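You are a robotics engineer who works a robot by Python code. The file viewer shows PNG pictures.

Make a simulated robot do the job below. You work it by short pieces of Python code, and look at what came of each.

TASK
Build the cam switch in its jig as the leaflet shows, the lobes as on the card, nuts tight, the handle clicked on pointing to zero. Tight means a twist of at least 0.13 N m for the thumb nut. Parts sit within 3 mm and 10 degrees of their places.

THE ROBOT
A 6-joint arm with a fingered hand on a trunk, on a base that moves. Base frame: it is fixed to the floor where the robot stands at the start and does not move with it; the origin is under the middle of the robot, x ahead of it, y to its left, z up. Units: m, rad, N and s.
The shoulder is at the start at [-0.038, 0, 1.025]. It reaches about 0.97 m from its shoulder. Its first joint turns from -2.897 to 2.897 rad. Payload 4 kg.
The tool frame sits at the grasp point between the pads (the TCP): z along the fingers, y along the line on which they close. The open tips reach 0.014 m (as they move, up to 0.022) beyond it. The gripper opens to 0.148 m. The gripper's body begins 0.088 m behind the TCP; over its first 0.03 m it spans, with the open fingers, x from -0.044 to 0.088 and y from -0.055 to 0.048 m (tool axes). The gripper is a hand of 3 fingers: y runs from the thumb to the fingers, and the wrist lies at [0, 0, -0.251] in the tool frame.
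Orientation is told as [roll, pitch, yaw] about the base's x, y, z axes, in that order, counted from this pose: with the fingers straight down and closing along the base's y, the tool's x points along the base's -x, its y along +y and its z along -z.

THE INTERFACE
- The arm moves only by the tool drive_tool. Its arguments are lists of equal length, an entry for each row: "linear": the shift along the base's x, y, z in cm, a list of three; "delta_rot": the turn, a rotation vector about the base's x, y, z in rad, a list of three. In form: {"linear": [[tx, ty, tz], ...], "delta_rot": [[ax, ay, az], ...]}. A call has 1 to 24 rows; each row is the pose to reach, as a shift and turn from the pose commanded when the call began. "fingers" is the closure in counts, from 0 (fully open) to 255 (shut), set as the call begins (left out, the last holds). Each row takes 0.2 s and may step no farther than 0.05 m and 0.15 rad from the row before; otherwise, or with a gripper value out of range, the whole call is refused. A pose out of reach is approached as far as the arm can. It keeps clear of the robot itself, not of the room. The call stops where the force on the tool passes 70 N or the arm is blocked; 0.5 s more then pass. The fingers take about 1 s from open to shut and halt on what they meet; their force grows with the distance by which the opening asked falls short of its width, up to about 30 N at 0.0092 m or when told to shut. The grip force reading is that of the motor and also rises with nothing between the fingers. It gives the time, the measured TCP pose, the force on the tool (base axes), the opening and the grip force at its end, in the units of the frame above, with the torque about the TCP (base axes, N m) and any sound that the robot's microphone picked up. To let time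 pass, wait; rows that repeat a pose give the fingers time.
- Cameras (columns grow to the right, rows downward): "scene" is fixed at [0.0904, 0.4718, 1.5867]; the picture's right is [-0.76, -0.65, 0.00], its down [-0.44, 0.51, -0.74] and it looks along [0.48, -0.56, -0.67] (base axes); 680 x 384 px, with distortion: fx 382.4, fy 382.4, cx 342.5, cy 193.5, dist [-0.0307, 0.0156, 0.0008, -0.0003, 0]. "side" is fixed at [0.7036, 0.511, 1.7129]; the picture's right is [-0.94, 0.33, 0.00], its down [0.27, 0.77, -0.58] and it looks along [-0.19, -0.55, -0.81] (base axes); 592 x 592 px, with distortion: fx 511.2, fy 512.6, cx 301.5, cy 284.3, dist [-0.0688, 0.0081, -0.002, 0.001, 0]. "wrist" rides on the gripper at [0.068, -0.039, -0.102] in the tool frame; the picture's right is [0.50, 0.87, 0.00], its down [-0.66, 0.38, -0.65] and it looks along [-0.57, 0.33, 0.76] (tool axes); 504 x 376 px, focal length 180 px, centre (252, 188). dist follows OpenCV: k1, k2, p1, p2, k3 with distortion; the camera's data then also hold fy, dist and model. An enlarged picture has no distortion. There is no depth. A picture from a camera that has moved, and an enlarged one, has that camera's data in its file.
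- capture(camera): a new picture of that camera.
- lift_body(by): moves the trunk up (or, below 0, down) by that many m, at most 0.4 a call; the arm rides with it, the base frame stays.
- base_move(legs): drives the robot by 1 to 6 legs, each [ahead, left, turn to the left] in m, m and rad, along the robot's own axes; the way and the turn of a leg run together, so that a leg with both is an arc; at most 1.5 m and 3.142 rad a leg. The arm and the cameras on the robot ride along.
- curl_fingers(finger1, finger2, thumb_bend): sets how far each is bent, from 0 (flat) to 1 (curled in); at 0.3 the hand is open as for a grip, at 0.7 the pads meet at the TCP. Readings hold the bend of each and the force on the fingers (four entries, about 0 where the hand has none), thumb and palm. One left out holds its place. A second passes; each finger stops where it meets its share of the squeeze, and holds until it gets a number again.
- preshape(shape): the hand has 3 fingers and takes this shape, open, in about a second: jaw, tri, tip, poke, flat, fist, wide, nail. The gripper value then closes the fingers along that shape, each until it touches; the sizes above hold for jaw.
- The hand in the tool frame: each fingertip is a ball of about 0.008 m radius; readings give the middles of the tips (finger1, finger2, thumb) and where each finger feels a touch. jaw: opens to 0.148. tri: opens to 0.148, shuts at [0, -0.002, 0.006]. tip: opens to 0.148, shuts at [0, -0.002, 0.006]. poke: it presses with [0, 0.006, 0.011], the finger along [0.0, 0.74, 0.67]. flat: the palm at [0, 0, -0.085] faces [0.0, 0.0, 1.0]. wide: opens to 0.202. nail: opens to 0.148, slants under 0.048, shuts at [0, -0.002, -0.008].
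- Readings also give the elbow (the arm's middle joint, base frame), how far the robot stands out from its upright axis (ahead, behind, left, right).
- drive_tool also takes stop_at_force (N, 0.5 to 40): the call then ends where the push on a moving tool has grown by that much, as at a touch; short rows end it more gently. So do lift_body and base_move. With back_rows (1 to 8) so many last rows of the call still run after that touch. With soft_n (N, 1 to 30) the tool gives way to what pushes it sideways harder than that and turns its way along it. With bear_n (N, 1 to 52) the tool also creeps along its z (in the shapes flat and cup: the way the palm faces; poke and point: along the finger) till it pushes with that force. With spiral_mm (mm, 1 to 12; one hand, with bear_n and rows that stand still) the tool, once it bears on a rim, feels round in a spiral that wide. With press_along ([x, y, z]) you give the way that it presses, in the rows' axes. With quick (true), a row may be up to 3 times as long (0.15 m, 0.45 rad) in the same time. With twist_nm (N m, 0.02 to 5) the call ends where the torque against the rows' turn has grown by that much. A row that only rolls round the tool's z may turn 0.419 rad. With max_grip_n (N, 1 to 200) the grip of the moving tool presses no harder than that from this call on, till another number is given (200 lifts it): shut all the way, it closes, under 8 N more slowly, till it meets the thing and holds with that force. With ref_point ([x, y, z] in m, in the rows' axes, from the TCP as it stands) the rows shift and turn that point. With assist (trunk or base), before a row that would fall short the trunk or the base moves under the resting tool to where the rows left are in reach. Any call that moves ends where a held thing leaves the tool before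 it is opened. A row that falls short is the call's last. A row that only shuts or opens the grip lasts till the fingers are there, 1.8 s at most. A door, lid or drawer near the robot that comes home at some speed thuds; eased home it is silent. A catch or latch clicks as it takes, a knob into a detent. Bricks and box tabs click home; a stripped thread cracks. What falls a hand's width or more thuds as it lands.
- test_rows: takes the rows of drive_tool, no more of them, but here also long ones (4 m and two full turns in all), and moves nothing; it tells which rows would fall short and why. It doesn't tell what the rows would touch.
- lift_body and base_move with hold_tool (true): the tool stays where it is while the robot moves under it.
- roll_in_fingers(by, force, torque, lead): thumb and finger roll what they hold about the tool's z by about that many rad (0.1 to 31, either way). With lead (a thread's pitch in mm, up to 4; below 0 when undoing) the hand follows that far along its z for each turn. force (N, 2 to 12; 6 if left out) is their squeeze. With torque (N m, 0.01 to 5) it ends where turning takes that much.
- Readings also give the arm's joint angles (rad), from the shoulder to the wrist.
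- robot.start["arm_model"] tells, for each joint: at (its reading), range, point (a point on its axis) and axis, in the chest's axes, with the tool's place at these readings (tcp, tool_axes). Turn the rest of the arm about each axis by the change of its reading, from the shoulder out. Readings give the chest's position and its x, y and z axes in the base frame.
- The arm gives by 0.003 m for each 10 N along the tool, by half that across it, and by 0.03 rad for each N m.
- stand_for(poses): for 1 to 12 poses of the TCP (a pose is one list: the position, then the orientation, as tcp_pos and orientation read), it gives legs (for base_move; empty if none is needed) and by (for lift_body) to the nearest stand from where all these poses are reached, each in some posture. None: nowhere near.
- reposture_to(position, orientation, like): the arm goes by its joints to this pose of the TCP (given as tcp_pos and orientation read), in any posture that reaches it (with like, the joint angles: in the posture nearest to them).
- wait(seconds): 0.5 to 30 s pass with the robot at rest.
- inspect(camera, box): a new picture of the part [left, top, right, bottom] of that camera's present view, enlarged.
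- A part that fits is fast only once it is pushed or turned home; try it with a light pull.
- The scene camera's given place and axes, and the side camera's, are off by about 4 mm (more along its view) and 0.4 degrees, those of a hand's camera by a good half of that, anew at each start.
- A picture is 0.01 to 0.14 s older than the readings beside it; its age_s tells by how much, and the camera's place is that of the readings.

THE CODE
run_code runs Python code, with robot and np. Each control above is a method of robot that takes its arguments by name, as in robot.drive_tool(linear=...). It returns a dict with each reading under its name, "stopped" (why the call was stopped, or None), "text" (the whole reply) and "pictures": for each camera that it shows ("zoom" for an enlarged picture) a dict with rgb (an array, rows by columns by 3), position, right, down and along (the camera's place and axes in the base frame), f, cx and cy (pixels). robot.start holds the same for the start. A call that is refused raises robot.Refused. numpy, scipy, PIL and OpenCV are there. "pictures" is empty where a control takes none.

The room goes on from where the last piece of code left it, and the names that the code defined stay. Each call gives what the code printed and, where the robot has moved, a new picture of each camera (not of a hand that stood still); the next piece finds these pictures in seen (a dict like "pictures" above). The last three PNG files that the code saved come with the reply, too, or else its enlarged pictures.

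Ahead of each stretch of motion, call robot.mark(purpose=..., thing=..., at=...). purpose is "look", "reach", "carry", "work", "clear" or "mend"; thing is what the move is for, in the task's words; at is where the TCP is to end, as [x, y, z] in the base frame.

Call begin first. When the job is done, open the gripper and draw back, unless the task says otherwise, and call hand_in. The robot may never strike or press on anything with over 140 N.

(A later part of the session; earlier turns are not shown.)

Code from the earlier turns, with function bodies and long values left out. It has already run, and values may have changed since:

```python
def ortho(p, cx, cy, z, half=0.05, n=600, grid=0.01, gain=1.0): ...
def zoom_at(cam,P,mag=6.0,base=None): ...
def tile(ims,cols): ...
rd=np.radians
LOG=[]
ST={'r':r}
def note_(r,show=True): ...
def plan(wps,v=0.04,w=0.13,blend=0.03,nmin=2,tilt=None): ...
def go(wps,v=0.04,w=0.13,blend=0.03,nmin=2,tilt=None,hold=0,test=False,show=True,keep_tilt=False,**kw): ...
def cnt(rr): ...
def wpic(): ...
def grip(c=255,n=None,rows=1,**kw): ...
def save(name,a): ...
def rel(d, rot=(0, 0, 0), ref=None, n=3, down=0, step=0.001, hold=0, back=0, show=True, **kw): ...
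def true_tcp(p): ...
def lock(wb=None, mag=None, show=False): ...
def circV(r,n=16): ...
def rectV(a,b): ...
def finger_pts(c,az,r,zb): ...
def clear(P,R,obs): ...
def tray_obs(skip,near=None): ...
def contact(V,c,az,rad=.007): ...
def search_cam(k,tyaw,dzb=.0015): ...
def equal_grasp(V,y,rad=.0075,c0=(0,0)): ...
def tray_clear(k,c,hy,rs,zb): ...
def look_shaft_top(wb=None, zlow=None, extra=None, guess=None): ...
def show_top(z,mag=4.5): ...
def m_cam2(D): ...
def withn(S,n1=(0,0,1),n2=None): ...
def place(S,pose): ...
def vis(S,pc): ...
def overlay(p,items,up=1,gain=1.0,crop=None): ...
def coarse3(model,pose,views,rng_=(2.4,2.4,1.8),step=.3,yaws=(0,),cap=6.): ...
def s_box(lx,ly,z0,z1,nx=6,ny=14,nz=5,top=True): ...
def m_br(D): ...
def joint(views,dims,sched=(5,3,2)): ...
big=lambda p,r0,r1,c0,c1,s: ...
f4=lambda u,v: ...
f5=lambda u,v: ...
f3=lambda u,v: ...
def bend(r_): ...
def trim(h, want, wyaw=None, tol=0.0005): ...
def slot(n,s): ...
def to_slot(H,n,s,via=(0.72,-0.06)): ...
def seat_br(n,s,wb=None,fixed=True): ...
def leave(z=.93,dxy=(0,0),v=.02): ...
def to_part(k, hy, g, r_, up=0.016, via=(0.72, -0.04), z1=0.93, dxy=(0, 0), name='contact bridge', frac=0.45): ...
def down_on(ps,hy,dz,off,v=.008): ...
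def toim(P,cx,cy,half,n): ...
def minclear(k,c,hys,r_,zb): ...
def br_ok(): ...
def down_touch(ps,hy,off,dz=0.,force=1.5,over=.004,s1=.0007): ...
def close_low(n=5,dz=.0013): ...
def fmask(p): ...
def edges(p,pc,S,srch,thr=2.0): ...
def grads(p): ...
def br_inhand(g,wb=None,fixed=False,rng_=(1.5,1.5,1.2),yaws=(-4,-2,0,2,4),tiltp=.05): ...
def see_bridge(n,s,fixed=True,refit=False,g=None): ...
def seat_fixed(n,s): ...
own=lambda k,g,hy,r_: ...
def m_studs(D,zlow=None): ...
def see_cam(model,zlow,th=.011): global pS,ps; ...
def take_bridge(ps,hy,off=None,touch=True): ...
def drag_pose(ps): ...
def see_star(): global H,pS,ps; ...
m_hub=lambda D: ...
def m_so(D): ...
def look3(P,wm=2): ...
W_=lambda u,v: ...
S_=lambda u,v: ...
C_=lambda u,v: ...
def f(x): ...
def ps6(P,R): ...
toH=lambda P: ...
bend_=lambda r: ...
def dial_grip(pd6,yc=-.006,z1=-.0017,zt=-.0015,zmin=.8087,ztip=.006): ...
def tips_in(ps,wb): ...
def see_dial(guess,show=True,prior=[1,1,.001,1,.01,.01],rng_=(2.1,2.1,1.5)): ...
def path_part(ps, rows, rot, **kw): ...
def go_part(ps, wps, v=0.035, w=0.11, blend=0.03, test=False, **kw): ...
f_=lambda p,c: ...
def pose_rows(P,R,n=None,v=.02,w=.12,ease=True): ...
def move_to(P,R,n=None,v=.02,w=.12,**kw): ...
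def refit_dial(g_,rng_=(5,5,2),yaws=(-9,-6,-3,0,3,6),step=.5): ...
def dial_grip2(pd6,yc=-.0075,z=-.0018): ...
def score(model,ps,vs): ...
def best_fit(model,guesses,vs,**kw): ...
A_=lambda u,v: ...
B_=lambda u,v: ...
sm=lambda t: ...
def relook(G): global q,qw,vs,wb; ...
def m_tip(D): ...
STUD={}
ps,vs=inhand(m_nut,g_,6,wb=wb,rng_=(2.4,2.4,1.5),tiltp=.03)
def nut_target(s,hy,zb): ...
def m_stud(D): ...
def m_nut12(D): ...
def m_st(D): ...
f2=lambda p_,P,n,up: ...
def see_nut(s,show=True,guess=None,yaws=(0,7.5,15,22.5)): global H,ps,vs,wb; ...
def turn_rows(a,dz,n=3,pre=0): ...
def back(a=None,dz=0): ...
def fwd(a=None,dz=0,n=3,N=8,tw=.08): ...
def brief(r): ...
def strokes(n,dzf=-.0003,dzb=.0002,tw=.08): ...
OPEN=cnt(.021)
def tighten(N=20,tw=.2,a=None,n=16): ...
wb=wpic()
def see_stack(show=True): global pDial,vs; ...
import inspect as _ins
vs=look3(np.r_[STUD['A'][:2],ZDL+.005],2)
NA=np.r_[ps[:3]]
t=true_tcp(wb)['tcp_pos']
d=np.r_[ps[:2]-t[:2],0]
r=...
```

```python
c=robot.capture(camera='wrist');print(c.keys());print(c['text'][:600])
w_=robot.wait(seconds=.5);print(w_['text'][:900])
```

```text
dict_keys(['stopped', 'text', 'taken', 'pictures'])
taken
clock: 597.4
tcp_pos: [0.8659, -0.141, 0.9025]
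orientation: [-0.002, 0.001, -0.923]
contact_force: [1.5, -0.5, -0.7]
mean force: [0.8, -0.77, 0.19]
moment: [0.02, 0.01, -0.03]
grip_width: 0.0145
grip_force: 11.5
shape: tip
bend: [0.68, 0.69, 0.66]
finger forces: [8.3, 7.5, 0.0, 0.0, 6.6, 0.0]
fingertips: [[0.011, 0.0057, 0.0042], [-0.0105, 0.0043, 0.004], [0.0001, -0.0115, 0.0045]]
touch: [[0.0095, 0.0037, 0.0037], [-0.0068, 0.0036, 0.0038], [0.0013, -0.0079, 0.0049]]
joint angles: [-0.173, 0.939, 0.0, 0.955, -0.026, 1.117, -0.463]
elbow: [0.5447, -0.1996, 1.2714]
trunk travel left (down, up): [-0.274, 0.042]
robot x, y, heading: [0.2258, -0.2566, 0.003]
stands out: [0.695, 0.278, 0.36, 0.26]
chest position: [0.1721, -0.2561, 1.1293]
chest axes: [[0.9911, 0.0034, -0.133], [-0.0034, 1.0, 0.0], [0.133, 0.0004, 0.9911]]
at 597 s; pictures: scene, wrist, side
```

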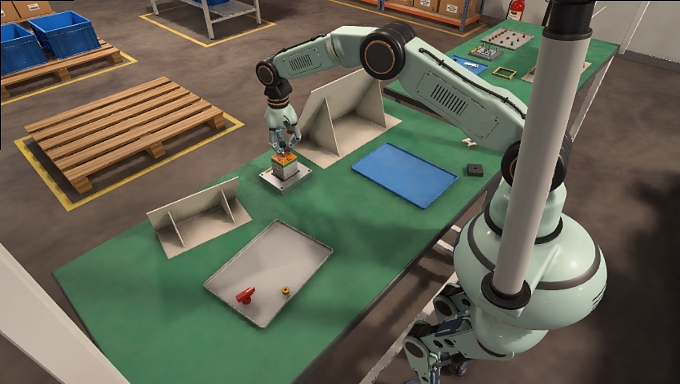

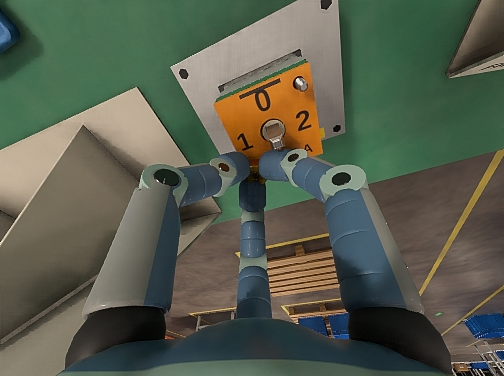

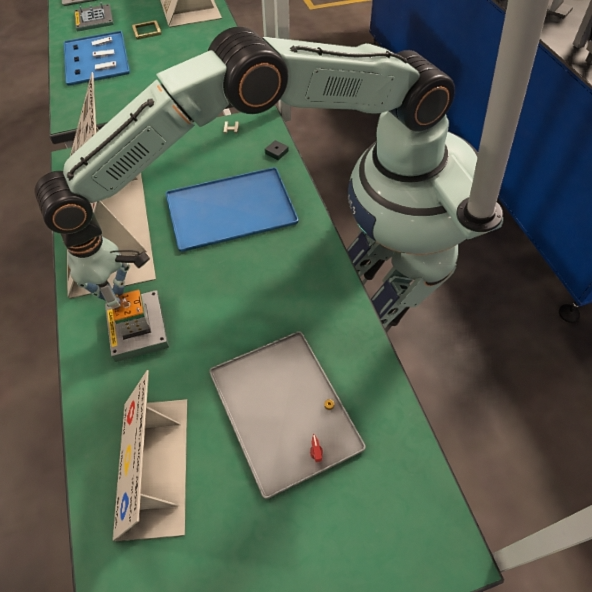

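```python
NV=[vs[0]]
def tw_step(a,tw=.18,n=4,**kw):
    r=robot.drive_tool(**turn_rows(-rd(a),0,n,0),twist_nm=tw,**kw);note_(r);ST['yaw']=r['orientation'][2]+2*np.pi*round((ST['yaw']-r['orientation'][2])/(2*np.pi));return r
r=tw_step(20)
wb=wpic();NV.append(zoom_at('wrist',NA-[0,0,.004],6,wb))
save('a.png',tile([np.clip(p['rgb'][150:650,250:760]*1.5,0,255) for p in NV],3))
```

```text
t 598.7 tcp [0.8655, -0.1413, 0.9024] rpy [-6.000e-02  0.000e+00 -7.271e+01] F [0.0, -0.9, 0.1] M [-0.01, 0.0, 0.05] w 0.0144 gf 9.0 ff [5.1, 4.3, 0.0, 0.1, 4.2, 0.0] 
  tips [[0.0116, 0.0036, 0.0045], [-0.0081, 0.0054, 0.0034], [-0.0006, -0.0117, 0.0045]] q [-0.173, 0.939, 0.0, 0.956, -0.026, 1.117, -0.117] STOP: None
  >> touch: [[0.0093, 0.0027, 0.0045], [-0.0046, 0.0052, 0.0039], [0.0, -0.0084, 0.0041]] | joints allow a turn about the tool's z of: [2.967, -2.793]
at 599 s; pictures: scene, wrist, side, a.png
```

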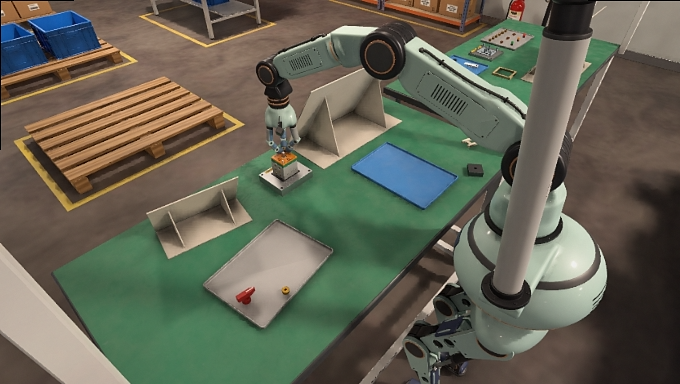

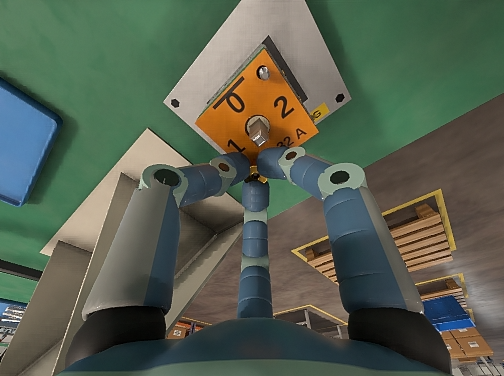

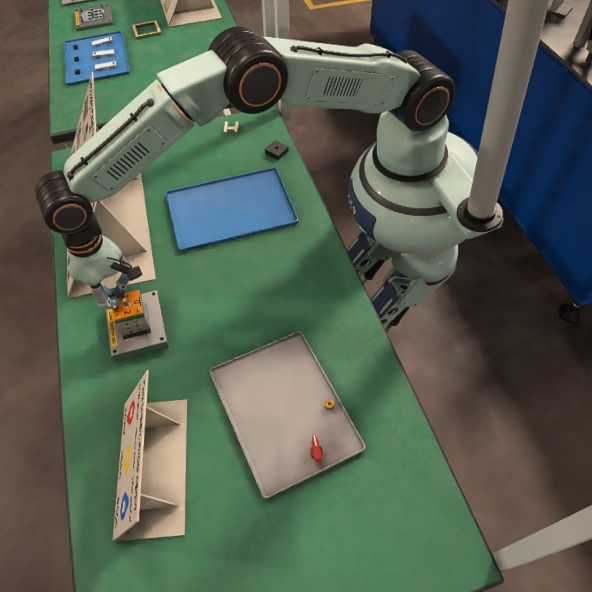

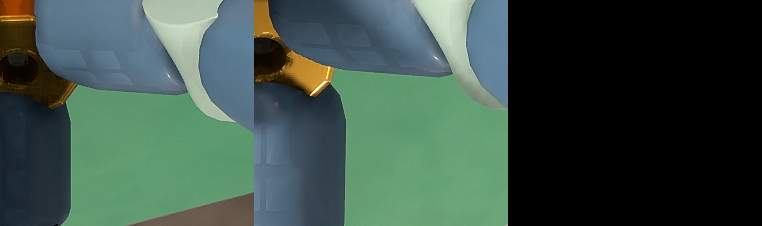

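```python
save('a.png',tile([ortho(p,NA[0],NA[1],.9008,half=.016,n=600,grid=0,gain=1.6) for p in NV],3))
```

```text
at 599 s; pictures: a.png
```

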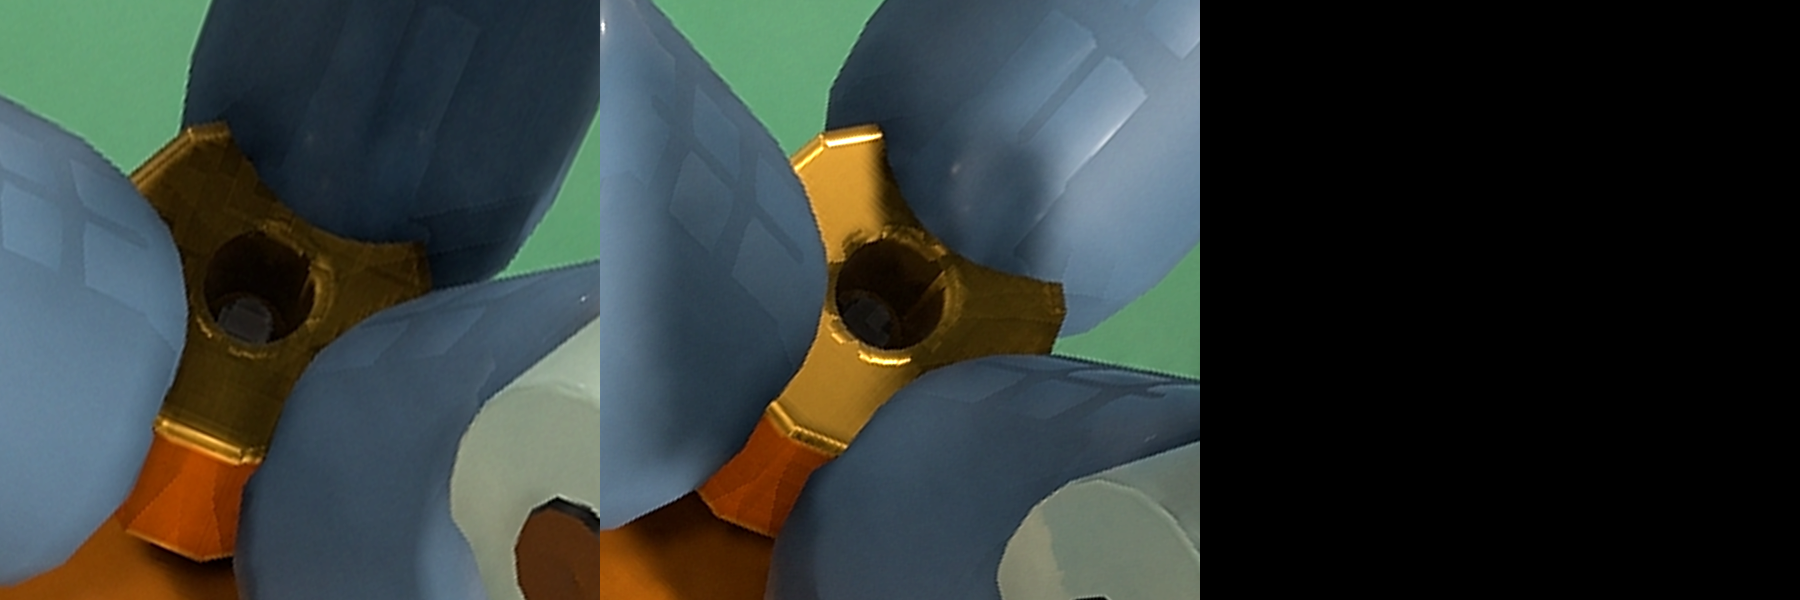

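```python
r=note_(robot.wait(seconds=.5))
vs=[zoom_at('side',NA),zoom_at('scene',NA)]
save('a.png',tile([f_(vs[0],(200,400,200,400,4.5)),f_(vs[1],(92,292,240,440,4.5))],2))
for l in LOG[-75:-24]:
    if l['grip_force']>3:
        T=np.array(l['fingertips']);print(l['clock'],l['tcp_pos'][2],'Fz',l['contact_force'][2],'Mz',l['moment'][2],'w',l['grip_width'],'gf',l['grip_force'],'ff',np.mean([l['finger forces'][i] for i in(0,1,4)]).round(1),'r',(np.hypot(T[:,0],T[:,1]).mean()*1e3).round(1),'z',(T[:,2].mean()*1e3).round(1),l['bend'])
```

```text
t 599.2 tcp [0.8654, -0.1411, 0.9022] rpy [-1.100e-01 -6.000e-02 -7.259e+01] F [-0.2, -0.1, 0.4] M [0.01, 0.03, 0.03] w 0.0141 gf 10.1 ff [7.8, 7.7, 0.0, 0.0, 6.9, 0.1] 
  tips [[0.0116, 0.004, 0.0045], [-0.0081, 0.0054, 0.0034], [-0.0006, -0.0117, 0.0045]] q [-0.173, 0.939, 0.0, 0.956, -0.026, 1.117, -0.119] STOP: None
  >> mean force: [-0.6, 0.0, -0.16] | touch: [[0.0088, 0.0033, 0.0045], [-0.0065, 0.0047, 0.0039], [-0.0001, -0.0081, 0.0037]]
468.6 0.9044 Fz -0.4 Mz -0.02 w 0.0141 gf 5.6 ff 6.6 r 14.2 z 5.3 [0.67, 0.67, 0.66]
471.6 0.9047 Fz -0.6 Mz -0.02 w 0.014 gf 5.6 ff 6.6 r 14.1 z 5.4 [0.67, 0.67, 0.66]
474.6 0.9053 Fz -0.2 Mz -0.01 w 0.0159 gf 5.7 ff 6.2 r 14.4 z 5.4 [0.67, 0.67, 0.65]
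477.5 0.9051 Fz 0.0 Mz 0.0 w 0.0142 gf 5.7 ff 6.6 r 13.8 z 5.6 [0.67, 0.67, 0.66]
480.2 0.9057 Fz 0.1 Mz 0.07 w 0.0151 gf 5.8 ff 5.3 r 14.4 z 5.2 [0.66, 0.67, 0.66]
483.0 0.9057 Fz -0.3 Mz 0.0 w 0.015 gf 7.9 ff 6.7 r 14.2 z 5.0 [0.67, 0.67, 0.66]
485.7 0.9053 Fz 0.7 Mz 0.04 w 0.0154 gf 6.0 ff 6.2 r 13.8 z 4.8 [0.67, 0.67, 0.66]
488.3 0.904 Fz -0.1 Mz 0.03 w 0.0152 gf 5.3 ff 6.6 r 14.5 z 5.1 [0.67, 0.67, 0.66]
490.8 0.9042 Fz 0.0 Mz 0.05 w 0.0151 gf 8.1 ff 6.7 r 14.2 z 5.1 [0.67, 0.67, 0.66]
493.4 0.9041 Fz 0.4 Mz 0.02 w 0.0155 gf 8.3 ff 6.4 r 14.4 z 5.1 [0.67, 0.67, 0.66]
495.9 0.9047 Fz 0.7 Mz 0.0 w 0.0153 gf 8.1 ff 6.1 r 14.2 z 5.1 [0.67, 0.67, 0.66]
498.5 0.9029 Fz -0.5 Mz 0.04 w 0.014 gf 5.4 ff 6.7 r 14.3 z 5.7 [0.67, 0.67, 0.66]
501.1 0.9026 Fz 0.9 Mz 0.08 w 0.0127 gf 7.9 ff 6.8 r 12.9 z 5.7 [0.67, 0.68, 0.66]
503.8 0.9038 Fz -0.3 Mz 0.03 w 0.0135 gf 7.6 ff 7.3 r 14.1 z 5.9 [0.67, 0.67, 0.66]
506.3 0.9035 Fz 0.0 Mz 0.02 w 0.0126 gf 8.2 ff 6.2 r 12.8 z 5.3 [0.68, 0.68, 0.67]
509.2 0.9037 Fz 0.1 Mz 0.02 w 0.0089 gf 8.1 ff 6.3 r 11.1 z 4.8 [0.69, 0.69, 0.67]
511.9 0.9028 Fz -0.1 Mz 0.06 w 0.0143 gf 8.2 ff 6.8 r 14.0 z 5.9 [0.66, 0.67, 0.66]
514.5 0.9041 Fz 0.1 Mz 0.01 w 0.0151 gf 8.4 ff 6.4 r 14.3 z 5.3 [0.67, 0.67, 0.66]
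517.0 0.904 Fz -0.9 Mz 0.05 w 0.0148 gf 8.3 ff 6.7 r 14.3 z 5.3 [0.67, 0.67, 0.66]
520.0 0.9041 Fz 0.1 Mz 0.03 w 0.015 gf 5.5 ff 6.2 r 14.1 z 5.4 [0.67, 0.67, 0.65]
522.7 0.9045 Fz 0.7 Mz 0.04 w 0.0145 gf 5.9 ff 4.9 r 13.6 z 5.4 [0.67, 0.67, 0.66]
525.7 0.9035 Fz -0.2 Mz 0.01 w 0.0151 gf 8.0 ff 6.5 r 14.0 z 4.7 [0.67, 0.67, 0.66]
528.6 0.9043 Fz 0.1 Mz 0.01 w 0.0134 gf 8.0 ff 6.6 r 13.3 z 5.0 [0.67, 0.68, 0.66]
531.1 0.9047 Fz -0.3 Mz 0.0 w 0.0144 gf 8.0 ff 6.5 r 14.2 z 5.3 [0.67, 0.67, 0.66]
534.0 0.9045 Fz 0.3 Mz 0.0 w 0.0103 gf 8.3 ff 7.3 r 12.5 z 5.7 [0.68, 0.68, 0.67]
536.6 0.9035 Fz -0.1 Mz 0.03 w 0.0146 gf 8.2 ff 6.8 r 14.2 z 5.0 [0.67, 0.67, 0.66]
at 599 s; pictures: scene, wrist, side, a.png
```

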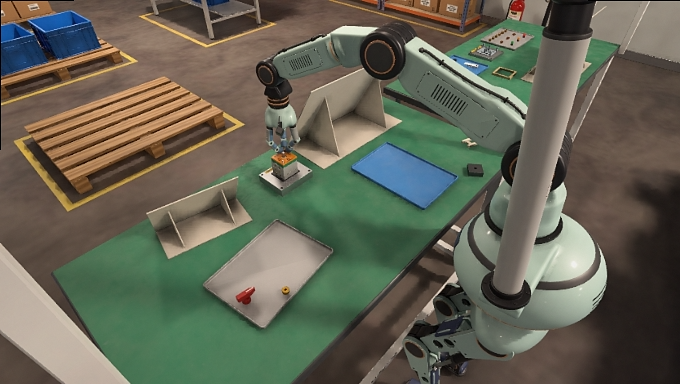

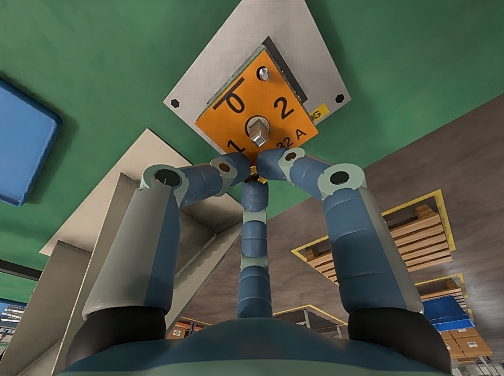

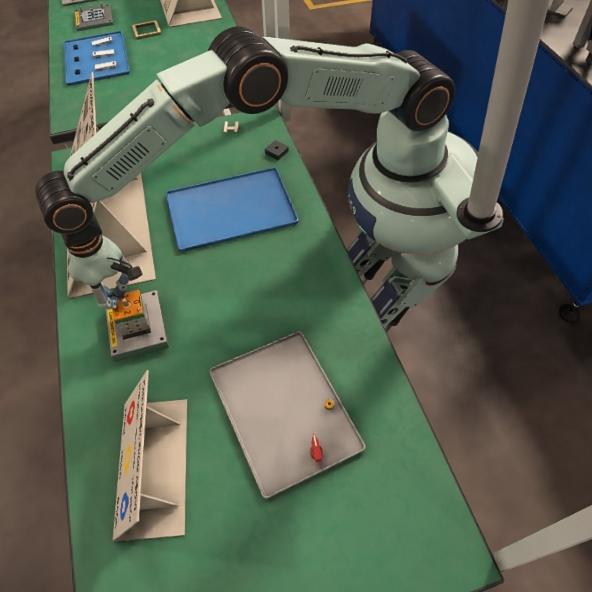

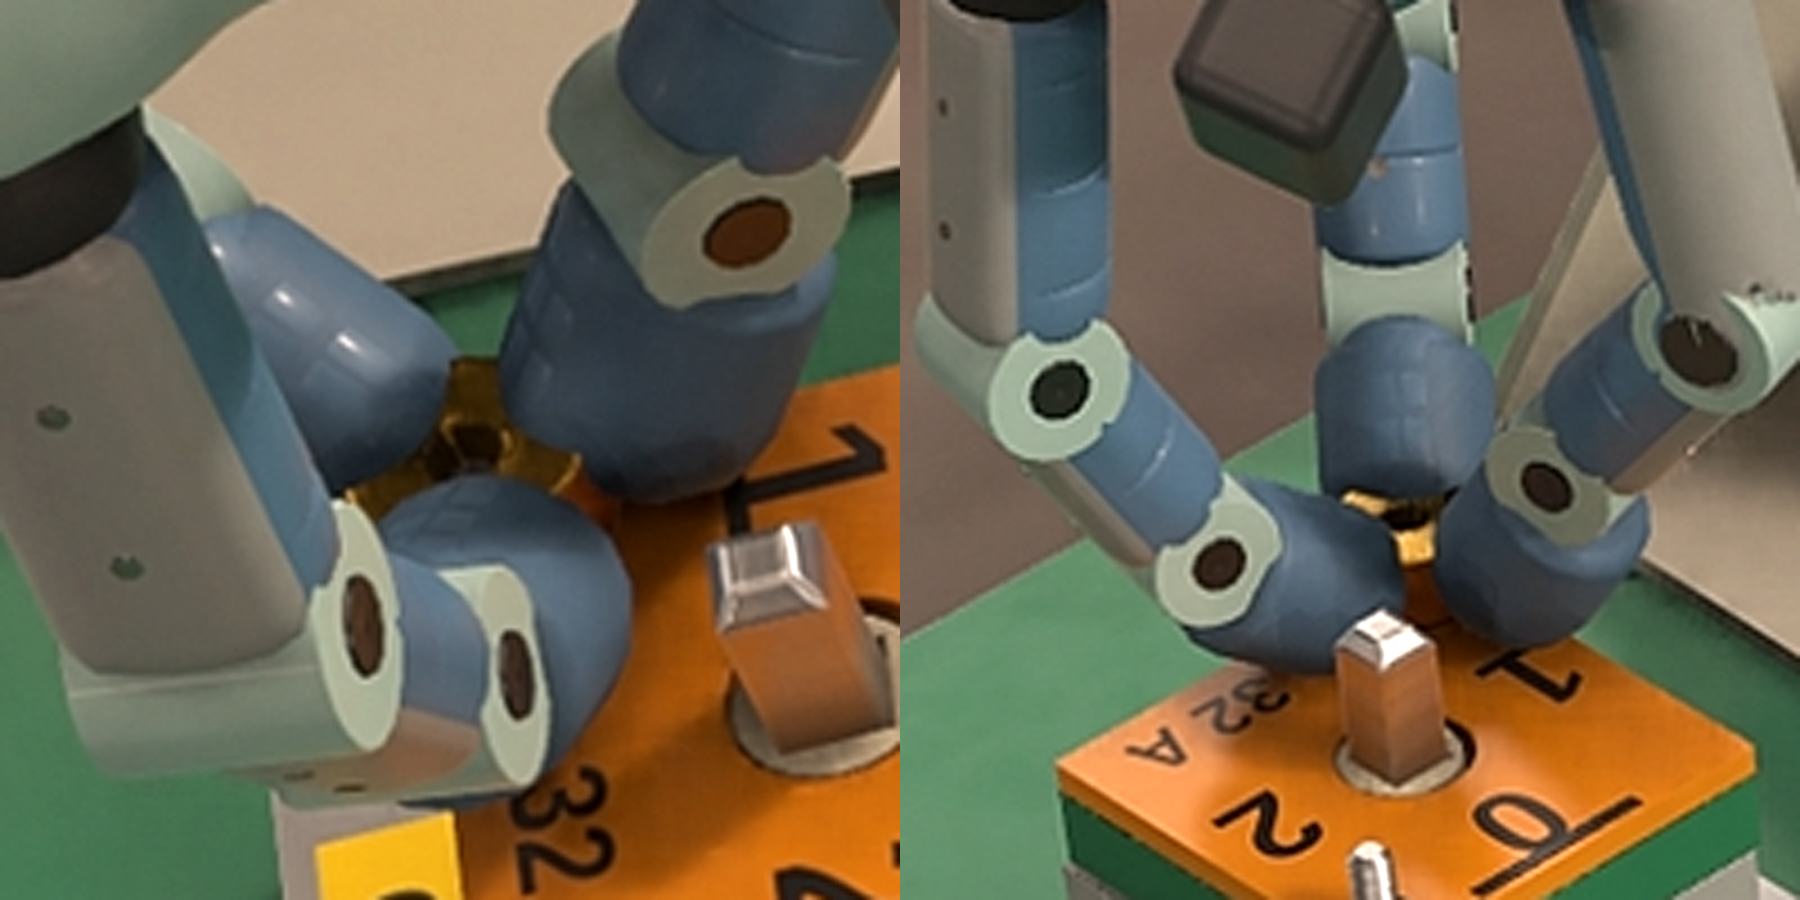

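```python
print(LOG[-1].keys())
for l in LOG[-130:]:
    if l['grip_force']>3 and 'touch' in l:
        T=np.array(l['fingertips'])
        try:
            C=np.array(l['touch'],float)
            print(l['clock'],'z',l['tcp_pos'][2],'Mz',l['moment'][2],'w',l['grip_width'],'gf',l['grip_force'],'ff',np.mean([l['finger forces'][i] for i in(0,1,4)]).round(1),'r',(np.hypot(T[:,0],T[:,1]).mean()*1e3).round(1),'z',(T[:,2].mean()*1e3).round(1),'touch r',(np.hypot(C[:,0],C[:,1]).mean()*1e3).round(1),'z',(C[:,2].mean()*1e3).round(1),'d',(np.linalg.norm(C-T,axis=1)*1e3).round(1))
        except Exception as e: print(l['clock'],l['touch'])
```

```text
dict_keys(['stopped', 'clock', 'tcp_pos', 'orientation', 'contact_force', 'mean force', 'moment', 'grip_width', 'grip_force', 'shape', 'bend', 'finger forces', 'fingertips', 'touch', 'joint angles', 'elbow', 'trunk travel left (down, up)', 'robot x, y, heading', 'stands out', 'chest position', 'chest axes'])
391.1 z 0.825 Mz 0.02 w 0.0287 gf 4.3 ff 2.7 r 28.1 z 5.7 touch r 23.0 z 5.9 d [5.9 6.3 6.9]
392.1 z 0.8307 Mz 0.02 w 0.0259 gf 4.6 ff 3.2 r 28.0 z 6.0 touch r 23.6 z 5.5 d [5.7 6.2 7.2]
395.0 z 0.8307 Mz 0.01 w 0.0278 gf 8.3 ff 5.7 r 24.1 z 4.4 touch r 22.6 z 5.3 d [4.7 3.9 5.8]
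399.5 z 0.8295 Mz -0.03 w 0.0264 gf 7.9 ff 5.7 r 23.9 z 4.7 touch r 23.1 z 5.2 d [4.  4.6 7.5]
401.4 z 0.8159 Mz -0.02 w 0.0275 gf 7.8 ff 6.2 r 24.2 z 4.7 touch r 23.0 z 5.6 d [4.9 4.7 7.1]
409.0 z 0.8209 Mz 0.01 w 0.0626 gf 6.1 ff 5.5 r 39.3 z 6.1 touch r 33.6 z 6.2 d [4.8 6.5 6.2]
410.2 z 0.8396 Mz -0.01 w 0.0626 gf 6.2 ff 5.5 r 39.3 z 6.1 touch r 34.0 z 5.7 d [4.1 6.1 6.4]
413.5 z 0.9188 Mz 0.01 w 0.0626 gf 5.8 ff 5.8 r 40.0 z 6.1 touch r 34.1 z 6.2 d [7.  5.9 5.5]
414.9 z 0.9084 Mz -0.04 w 0.0626 gf 6.2 ff 5.8 r 40.0 z 6.1 touch r 33.6 z 6.0 d [6.6 6.8 6.6]
418.0 z 0.8929 Mz -0.02 w 0.0627 gf 6.2 ff 5.7 r 39.0 z 6.0 touch r 33.9 z 5.7 d [5.2 5.2 5.2]
425.3 z 0.8193 Mz 0.02 w 0.0131 gf 5.6 ff 5.3 r 14.7 z 6.1 touch r 8.6 z 6.1 d [6.9 4.3 7.1]
426.5 z 0.8391 Mz -0.02 w 0.0132 gf 6.1 ff 5.2 r 14.7 z 6.1 touch r 9.2 z 5.8 d [6.4 4.  6.4]
429.6 z 0.9187 Mz 0.0 w 0.013 gf 6.4 ff 5.1 r 14.7 z 6.1 touch r 8.5 z 6.1 d [7.4 5.  6.6]
432.4 z 0.906 Mz 0.0 w 0.0129 gf 6.3 ff 5.2 r 14.3 z 5.9 touch r 8.6 z 6.0 d [6.  5.1 6.9]
434.1 z 0.9057 Mz 0.0 w 0.0129 gf 6.3 ff 5.1 r 14.3 z 5.9 touch r 8.8 z 5.7 d [5.  5.7 6. ]
442.2 z 0.906 Mz 0.03 w 0.0149 gf 5.5 ff 6.7 r 14.5 z 5.1 touch r 8.5 z 5.2 d [5.8 6.8 6.3]
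444.8 z 0.9068 Mz 0.02 w 0.0134 gf 5.3 ff 6.8 r 14.5 z 5.6 touch r 8.9 z 5.2 d [5.7 5.8 6.5]
447.7 z 0.9065 Mz 0.08 w 0.013 gf 8.9 ff 7.5 r 14.1 z 5.5 touch r 8.8 z 5.8 d [5.2 4.8 6.3]
450.2 z 0.9051 Mz -0.01 w 0.014 gf 8.5 ff 7.0 r 14.0 z 5.2 touch r 8.6 z 5.6 d [4.9 5.7 5.7]
452.8 z 0.9048 Mz -0.01 w 0.0155 gf 7.9 ff 6.5 r 14.1 z 4.8 touch r 8.4 z 4.8 d [6.  5.7 6.5]
455.6 z 0.9053 Mz 0.02 w 0.0158 gf 5.5 ff 6.2 r 13.9 z 4.7 touch r 8.6 z 5.0 d [5.4 4.3 6.5]
458.7 z 0.9058 Mz 0.06 w 0.0128 gf 5.7 ff 6.3 r 14.3 z 5.9 touch r 9.4 z 6.0 d [5.5 4.7 5.2]
461.7 z 0.9055 Mz 0.05 w 0.0135 gf 8.1 ff 6.9 r 14.6 z 5.5 touch r 8.6 z 5.6 d [6.1 7.4 4.5]
465.1 z 0.9047 Mz 0.02 w 0.014 gf 5.8 ff 4.6 r 14.2 z 5.9 touch r 8.6 z 5.6 d [5.5 5.9 5.8]
468.6 z 0.9044 Mz -0.02 w 0.0141 gf 5.6 ff 6.6 r 14.2 z 5.3 touch r 8.8 z 5.5 d [6.1 5.5 5.5]
471.6 z 0.9047 Mz -0.02 w 0.014 gf 5.6 ff 6.6 r 14.1 z 5.4 touch r 8.3 z 5.4 d [5.8 6.8 5.1]
474.6 z 0.9053 Mz -0.01 w 0.0159 gf 5.7 ff 6.2 r 14.4 z 5.4 touch r 8.4 z 5.6 d [7.2 5.6 6.2]
477.5 z 0.9051 Mz 0.0 w 0.0142 gf 5.7 ff 6.6 r 13.8 z 5.6 touch r 8.5 z 5.6 d [5.7 6.1 4.9]
480.2 z 0.9057 Mz 0.07 w 0.0151 gf 5.8 ff 5.3 r 14.4 z 5.2 touch r 8.6 z 5.0 d [6.3 5.2 6. ]
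483.0 z 0.9057 Mz 0.0 w 0.015 gf 7.9 ff 6.7 r 14.2 z 5.0 touch r 8.5 z 5.1 d [5.3 6.6 6.1]
485.7 z 0.9053 Mz 0.04 w 0.0154 gf 6.0 ff 6.2 r 13.8 z 4.8 touch r 9.0 z 4.8 d [6.2 5.1 3.7]
488.3 z 0.904 Mz 0.03 w 0.0152 gf 5.3 ff 6.6 r 14.5 z 5.1 touch r 9.0 z 5.4 d [4.6 6.1 6.2]
490.8 z 0.9042 Mz 0.05 w 0.0151 gf 8.1 ff 6.7 r 14.2 z 5.1 touch r 9.3 z 5.2 d [6.1 4.7 4.3]
493.4 z 0.9041 Mz 0.02 w 0.0155 gf 8.3 ff 6.4 r 14.4 z 5.1 touch r 9.1 z 5.7 d [5.6 4.9 5.8]
495.9 z 0.9047 Mz 0.0 w 0.0153 gf 8.1 ff 6.1 r 14.2 z 5.1 touch r 8.5 z 5.2 d [6.3 5.5 5.9]
498.5 z 0.9029 Mz 0.04 w 0.014 gf 5.4 ff 6.7 r 14.3 z 5.7 touch r 8.7 z 5.1 d [7.1 4.9 5.8]
501.1 z 0.9026 Mz 0.08 w 0.0127 gf 7.9 ff 6.8 r 12.9 z 5.7 touch r 8.5 z 5.1 d [4.  5.2 4.8]
503.8 z 0.9038 Mz 0.03 w 0.0135 gf 7.6 ff 7.3 r 14.1 z 5.9 touch r 9.0 z 6.2 d [5.4 6.  4.9]
506.3 z 0.9035 Mz 0.02 w 0.0126 gf 8.2 ff 6.2 r 12.8 z 5.3 touch r 8.8 z 4.9 d [4.7 3.7 4.2]
509.2 z 0.9037 Mz 0.02 w 0.0089 gf 8.1 ff 6.3 r 11.1 z 4.8 touch r 7.7 z 5.0 d [2.5 4.1 4. ]
511.9 z 0.9028 Mz 0.06 w 0.0143 gf 8.2 ff 6.8 r 14.0 z 5.9 touch r 8.4 z 5.5 d [5.4 6.9 5. ]
514.5 z 0.9041 Mz 0.01 w 0.0151 gf 8.4 ff 6.4 r 14.3 z 5.3 touch r 8.4 z 5.4 d [6.5 6.  5.8]
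517.0 z 0.904 Mz 0.05 w 0.0148 gf 8.3 ff 6.7 r 14.3 z 5.3 touch r 8.6 z 5.3 d [6.  6.  6.1]
520.0 z 0.9041 Mz 0.03 w 0.015 gf 5.5 ff 6.2 r 14.1 z 5.4 touch r 8.8 z 5.5 d [5.4 6.2 5.6]
522.7 z 0.9045 Mz 0.04 w 0.0145 gf 5.9 ff 4.9 r 13.6 z 5.4 touch r 9.4 z 6.0 d [5.4 4.5 4.2]
525.7 z 0.9035 Mz 0.01 w 0.0151 gf 8.0 ff 6.5 r 14.0 z 4.7 touch r 8.6 z 5.0 d [5.  6.  5.8]
528.6 z 0.9043 Mz 0.01 w 0.0134 gf 8.0 ff 6.6 r 13.3 z 5.0 touch r 8.5 z 5.2 d [5.4 6.2 3.5]
531.1 z 0.9047 Mz 0.0 w 0.0144 gf 8.0 ff 6.5 r 14.2 z 5.3 touch r 8.6 z 5.2 d [5.8 6.1 5.4]
534.0 z 0.9045 Mz 0.0 w 0.0103 gf 8.3 ff 7.3 r 12.5 z 5.7 touch r 8.9 z 5.2 d [3.7 5.  2.7]
536.6 z 0.9035 Mz 0.03 w 0.0146 gf 8.2 ff 6.8 r 14.2 z 5.0 touch r 8.6 z 5.3 d [4.9 5.4 6.7]
539.6 z 0.9029 Mz 0.03 w 0.0145 gf 7.8 ff 6.2 r 14.0 z 5.0 touch r 9.1 z 5.1 d [5.3 4.2 5.3]
542.8 z 0.9035 Mz 0.03 w 0.015 gf 8.6 ff 5.8 r 12.8 z 5.0 touch r 8.1 z 4.9 d [5.6 4.1 4.8]
545.4 z 0.9045 Mz 0.01 w 0.0138 gf 8.4 ff 7.2 r 14.5 z 5.0 touch r 8.2 z 5.2 d [6.1 6.7 6.3]
548.5 z 0.9041 Mz 0.07 w 0.0141 gf 8.1 ff 6.8 r 14.0 z 5.6 touch r 8.3 z 5.4 d [5.7 7.  5.1]
551.1 z 0.9037 Mz 0.05 w 0.0165 gf 6.2 ff 4.3 r 14.3 z 5.6 touch r 8.4 z 4.5 d [5.6 6.6 6. ]
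553.7 z 0.9048 Mz 0.1 w 0.0139 gf 7.4 ff 5.6 r 14.7 z 5.7 touch r 8.7 z 6.3 d [6.9 6.1 5.5]
557.5 z 0.9044 Mz 0.1 w 0.0129 gf 7.6 ff 6.9 r 13.1 z 5.3 touch r 8.4 z 5.3 d [4.1 3.5 7.1]
596.9 z 0.9024 Mz -0.02 w 0.0142 gf 11.0 ff 8.9 r 11.3 z 3.7 touch r 8.9 z 4.0 d [1.7 4.1 2.8]
598.7 z 0.9024 Mz 0.05 w 0.0144 gf 9.0 ff 4.5 r 11.2 z 4.1 touch r 8.3 z 4.2 d [2.5 3.5 3.4]
599.2 z 0.9022 Mz 0.03 w 0.0141 gf 10.1 ff 7.5 r 11.2 z 4.1 touch r 8.5 z 4.0 d [2.9 1.8 3.7]
at 599 s; pictures: none, as the robot has not moved
```

```python
def tw_step(a,tw=.18,n=4,dz=0,pre=0,**kw):
    r=robot.drive_tool(**turn_rows(-rd(a),dz,n,pre),twist_nm=tw,**kw);note_(r);ST['yaw']=r['orientation'][2]+2*np.pi*round((ST['yaw']-r['orientation'][2])/(2*np.pi));return r
def nview(N_=None,k=3):
    N_=NA if N_ is None else N_
    wb=wpic();NV.append(zoom_at('wrist',N_-[0,0,.004],6,wb))
    save('a.png',tile([ortho(p,N_[0],N_[1],N_[2],half=.016,n=600,grid=0,gain=1.6) for p in NV[-k:]],3))
r=tw_step(28,.14,4,-.001)
nview()
```

```text
t 600.5 tcp [0.8664, -0.1405, 0.9034] rpy [ 6.0000e-02 -1.7000e-01 -1.0113e+02] F [1.7, 0.4, 1.6] M [0.09, 0.02, -0.01] w 0.0115 gf 2.9 ff [1.2, 1.3, 0.1, 0.1, 1.4, 0.1] 
  tips [[0.0116, 0.006, 0.0046], [-0.0087, 0.0071, 0.0047], [-0.0001, -0.012, 0.0048]] q [-0.173, 0.939, 0.0, 0.956, -0.026, 1.115, 0.379] STOP: None
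  >> touch: [[0.0082, 0.0046, 0.0051], [-0.0064, 0.0042, 0.0057], [0.0014, -0.0089, 0.0048]] | joints allow a turn about the tool's z of: [2.618, -3.316]
at 601 s; pictures: scene, wrist, side, a.png
```

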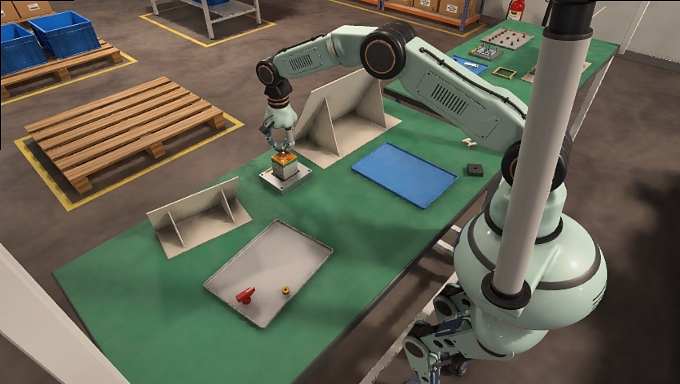

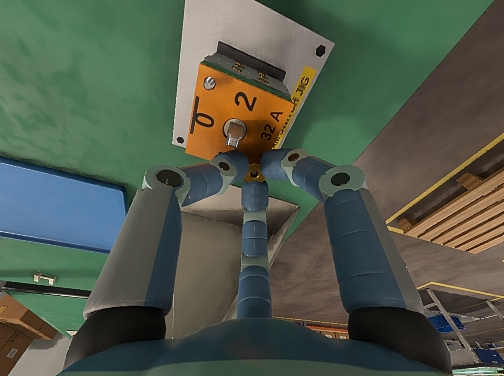

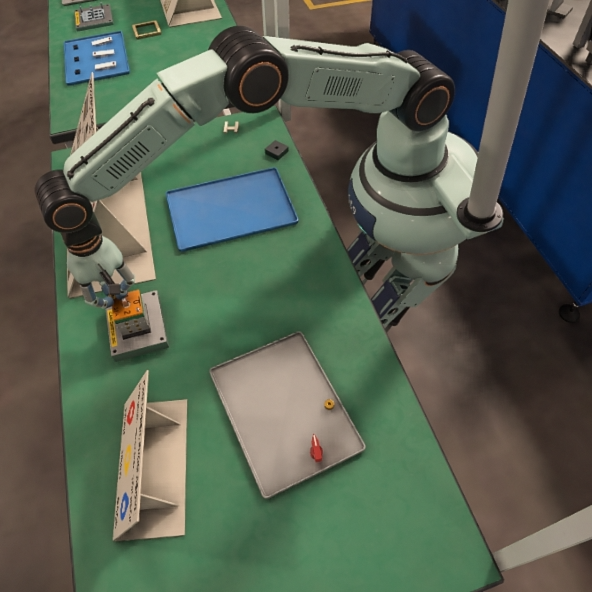

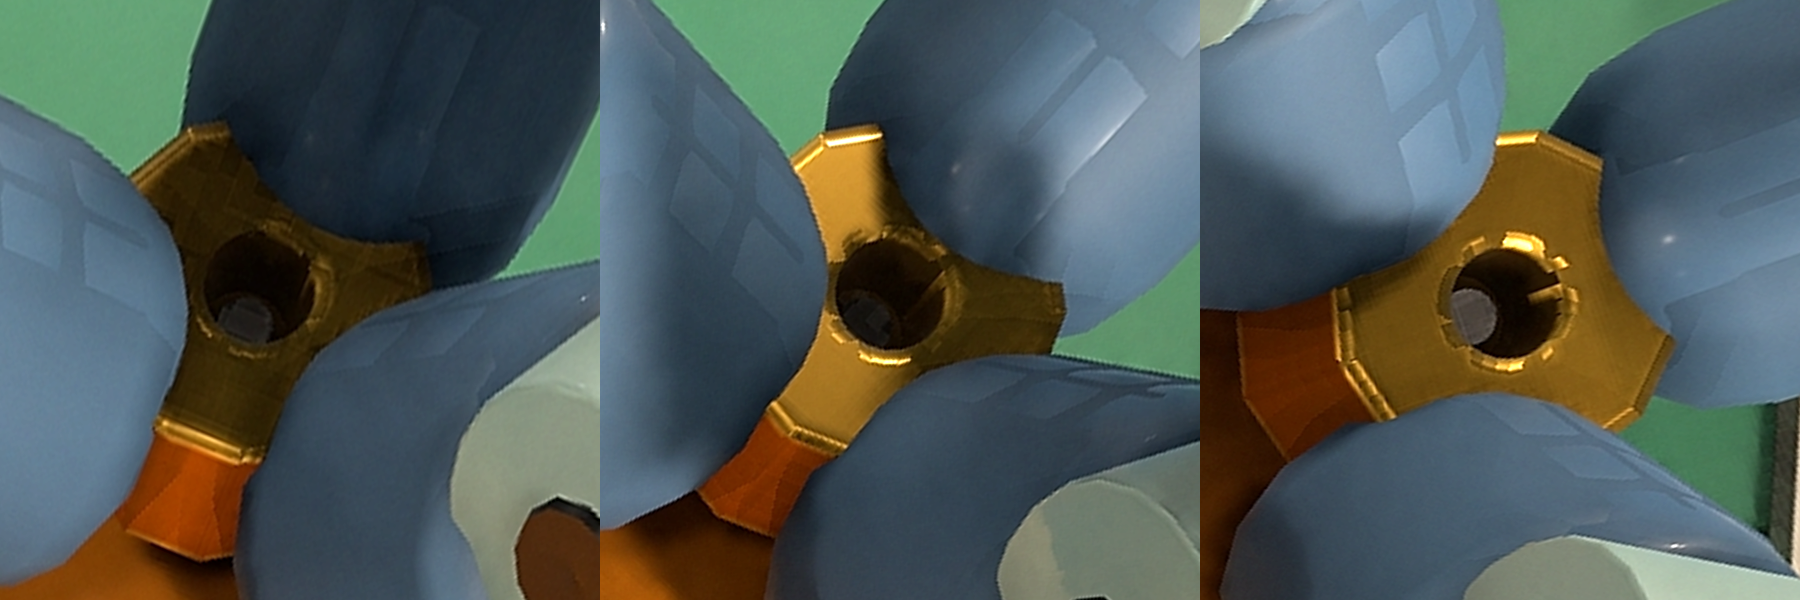

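```python
r=robot.drive_tool(**turn_rows(rd(49),.0026,3,1),fingers=OPEN);ST['yaw']+=rd(49);note_(r)
wb,pj=lock();print(true_tcp(wb));nview()
```

```text
t 602.5 tcp [0.8659, -0.14, 0.9035] rpy [ -0.06  -0.17 -51.85] F [-0.1, 0.1, 0.6] M [-0.01, 0.02, 0.0] w 0.0262 gf 0.1 ff [0.4, 0.0, 0.0, 0.1, 0.0, 0.0] 
  tips [[0.0181, 0.0101, 0.0049], [-0.018, 0.0097, 0.006], [-0.0001, -0.0214, 0.006]] q [-0.173, 0.937, 0.0, 0.956, -0.03, 1.117, -0.478] STOP: None
  >> touch: [[0.0174, 0.0104, 0.0149], -, -] | joints allow a turn about the tool's z of: [3.491, -2.443]
lock [ 0.81  0.73 -0.05 -0.06  0.07  0.42] n 9 / 144
{'tcp_pos': array([ 0.86691994, -0.1408622 ,  0.90408898]), 'orientation': array([-0.00168742, -0.00166528, -0.90641271])}
at 603 s; pictures: scene, wrist, side, a.png
```

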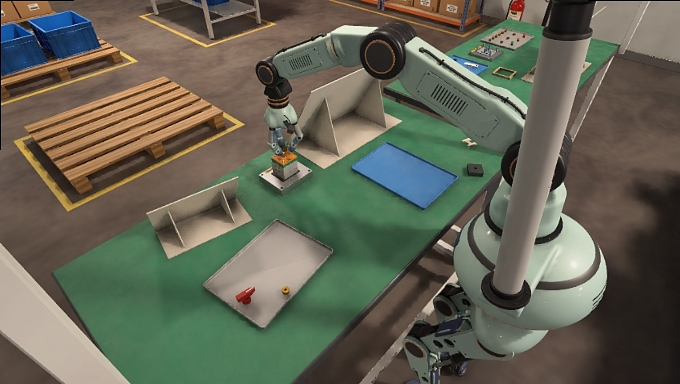

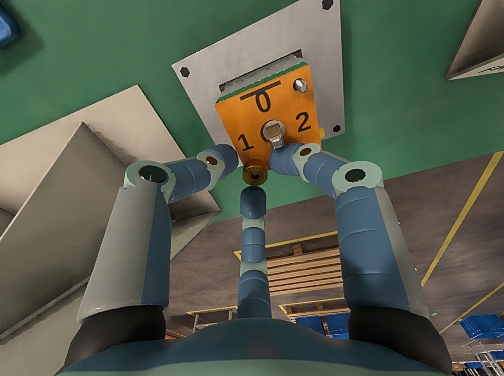

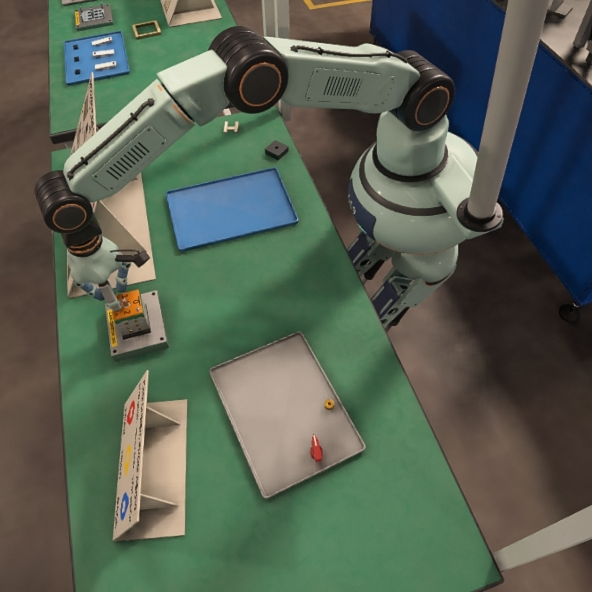

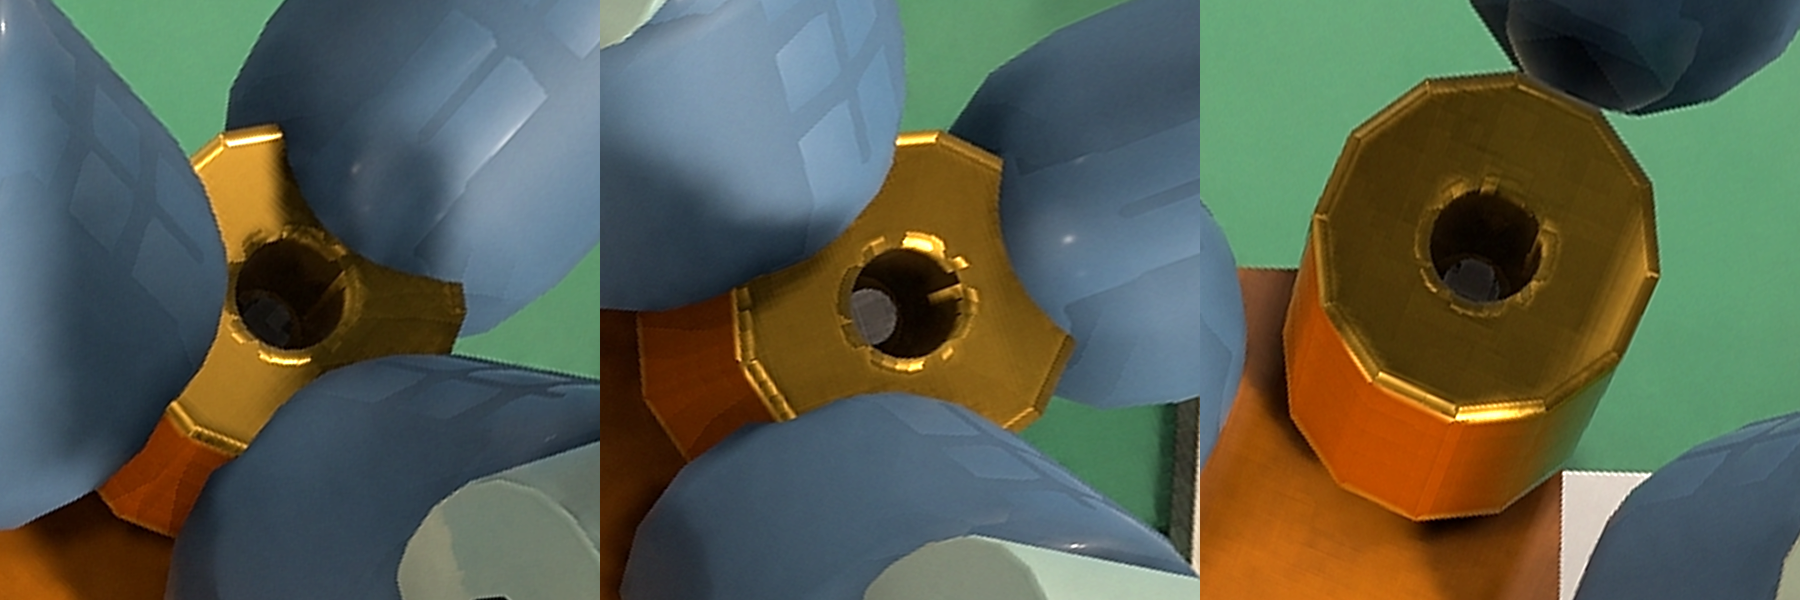

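```python
def gstat(r):
    T=np.array(r['fingertips']);print('   r',(np.hypot(T[:,0],T[:,1])*1e3).round(1),'z',(T[:,2]*1e3).round(1),'bend',r['bend'])
r=grip(255,n=8,rows=3);gstat(r);nview()
```

```text
t 607.2 tcp [0.865, -0.1407, 0.9035] rpy [ -0.23  -0.23 -52.02] F [-0.1, -2.7, -0.1] M [0.0, 0.0, 0.01] w 0.008 gf 8.1 ff [6.4, 5.4, 0.0, 0.0, 6.4, 0.0] 
  tips [[0.0112, 0.0072, 0.0045], [-0.0096, 0.0041, 0.0034], [0.0002, -0.0083, 0.0052]] q [-0.173, 0.937, 0.0, 0.956, -0.03, 1.117, -0.473] STOP: None
  >> mean force: [0.08, -0.6, 0.61] | touch: [[0.0093, 0.0048, 0.0052], [-0.0069, 0.0027, 0.0046], [0.0004, -0.0074, 0.0054]] | joints allow a turn about the tool's z of: [3.491, -2.443]
   r [13.3 10.4  8.3] z [4.5 3.4 5.2] bend [0.68, 0.7, 0.69]
at 607 s; pictures: scene, wrist, side, a.png
```

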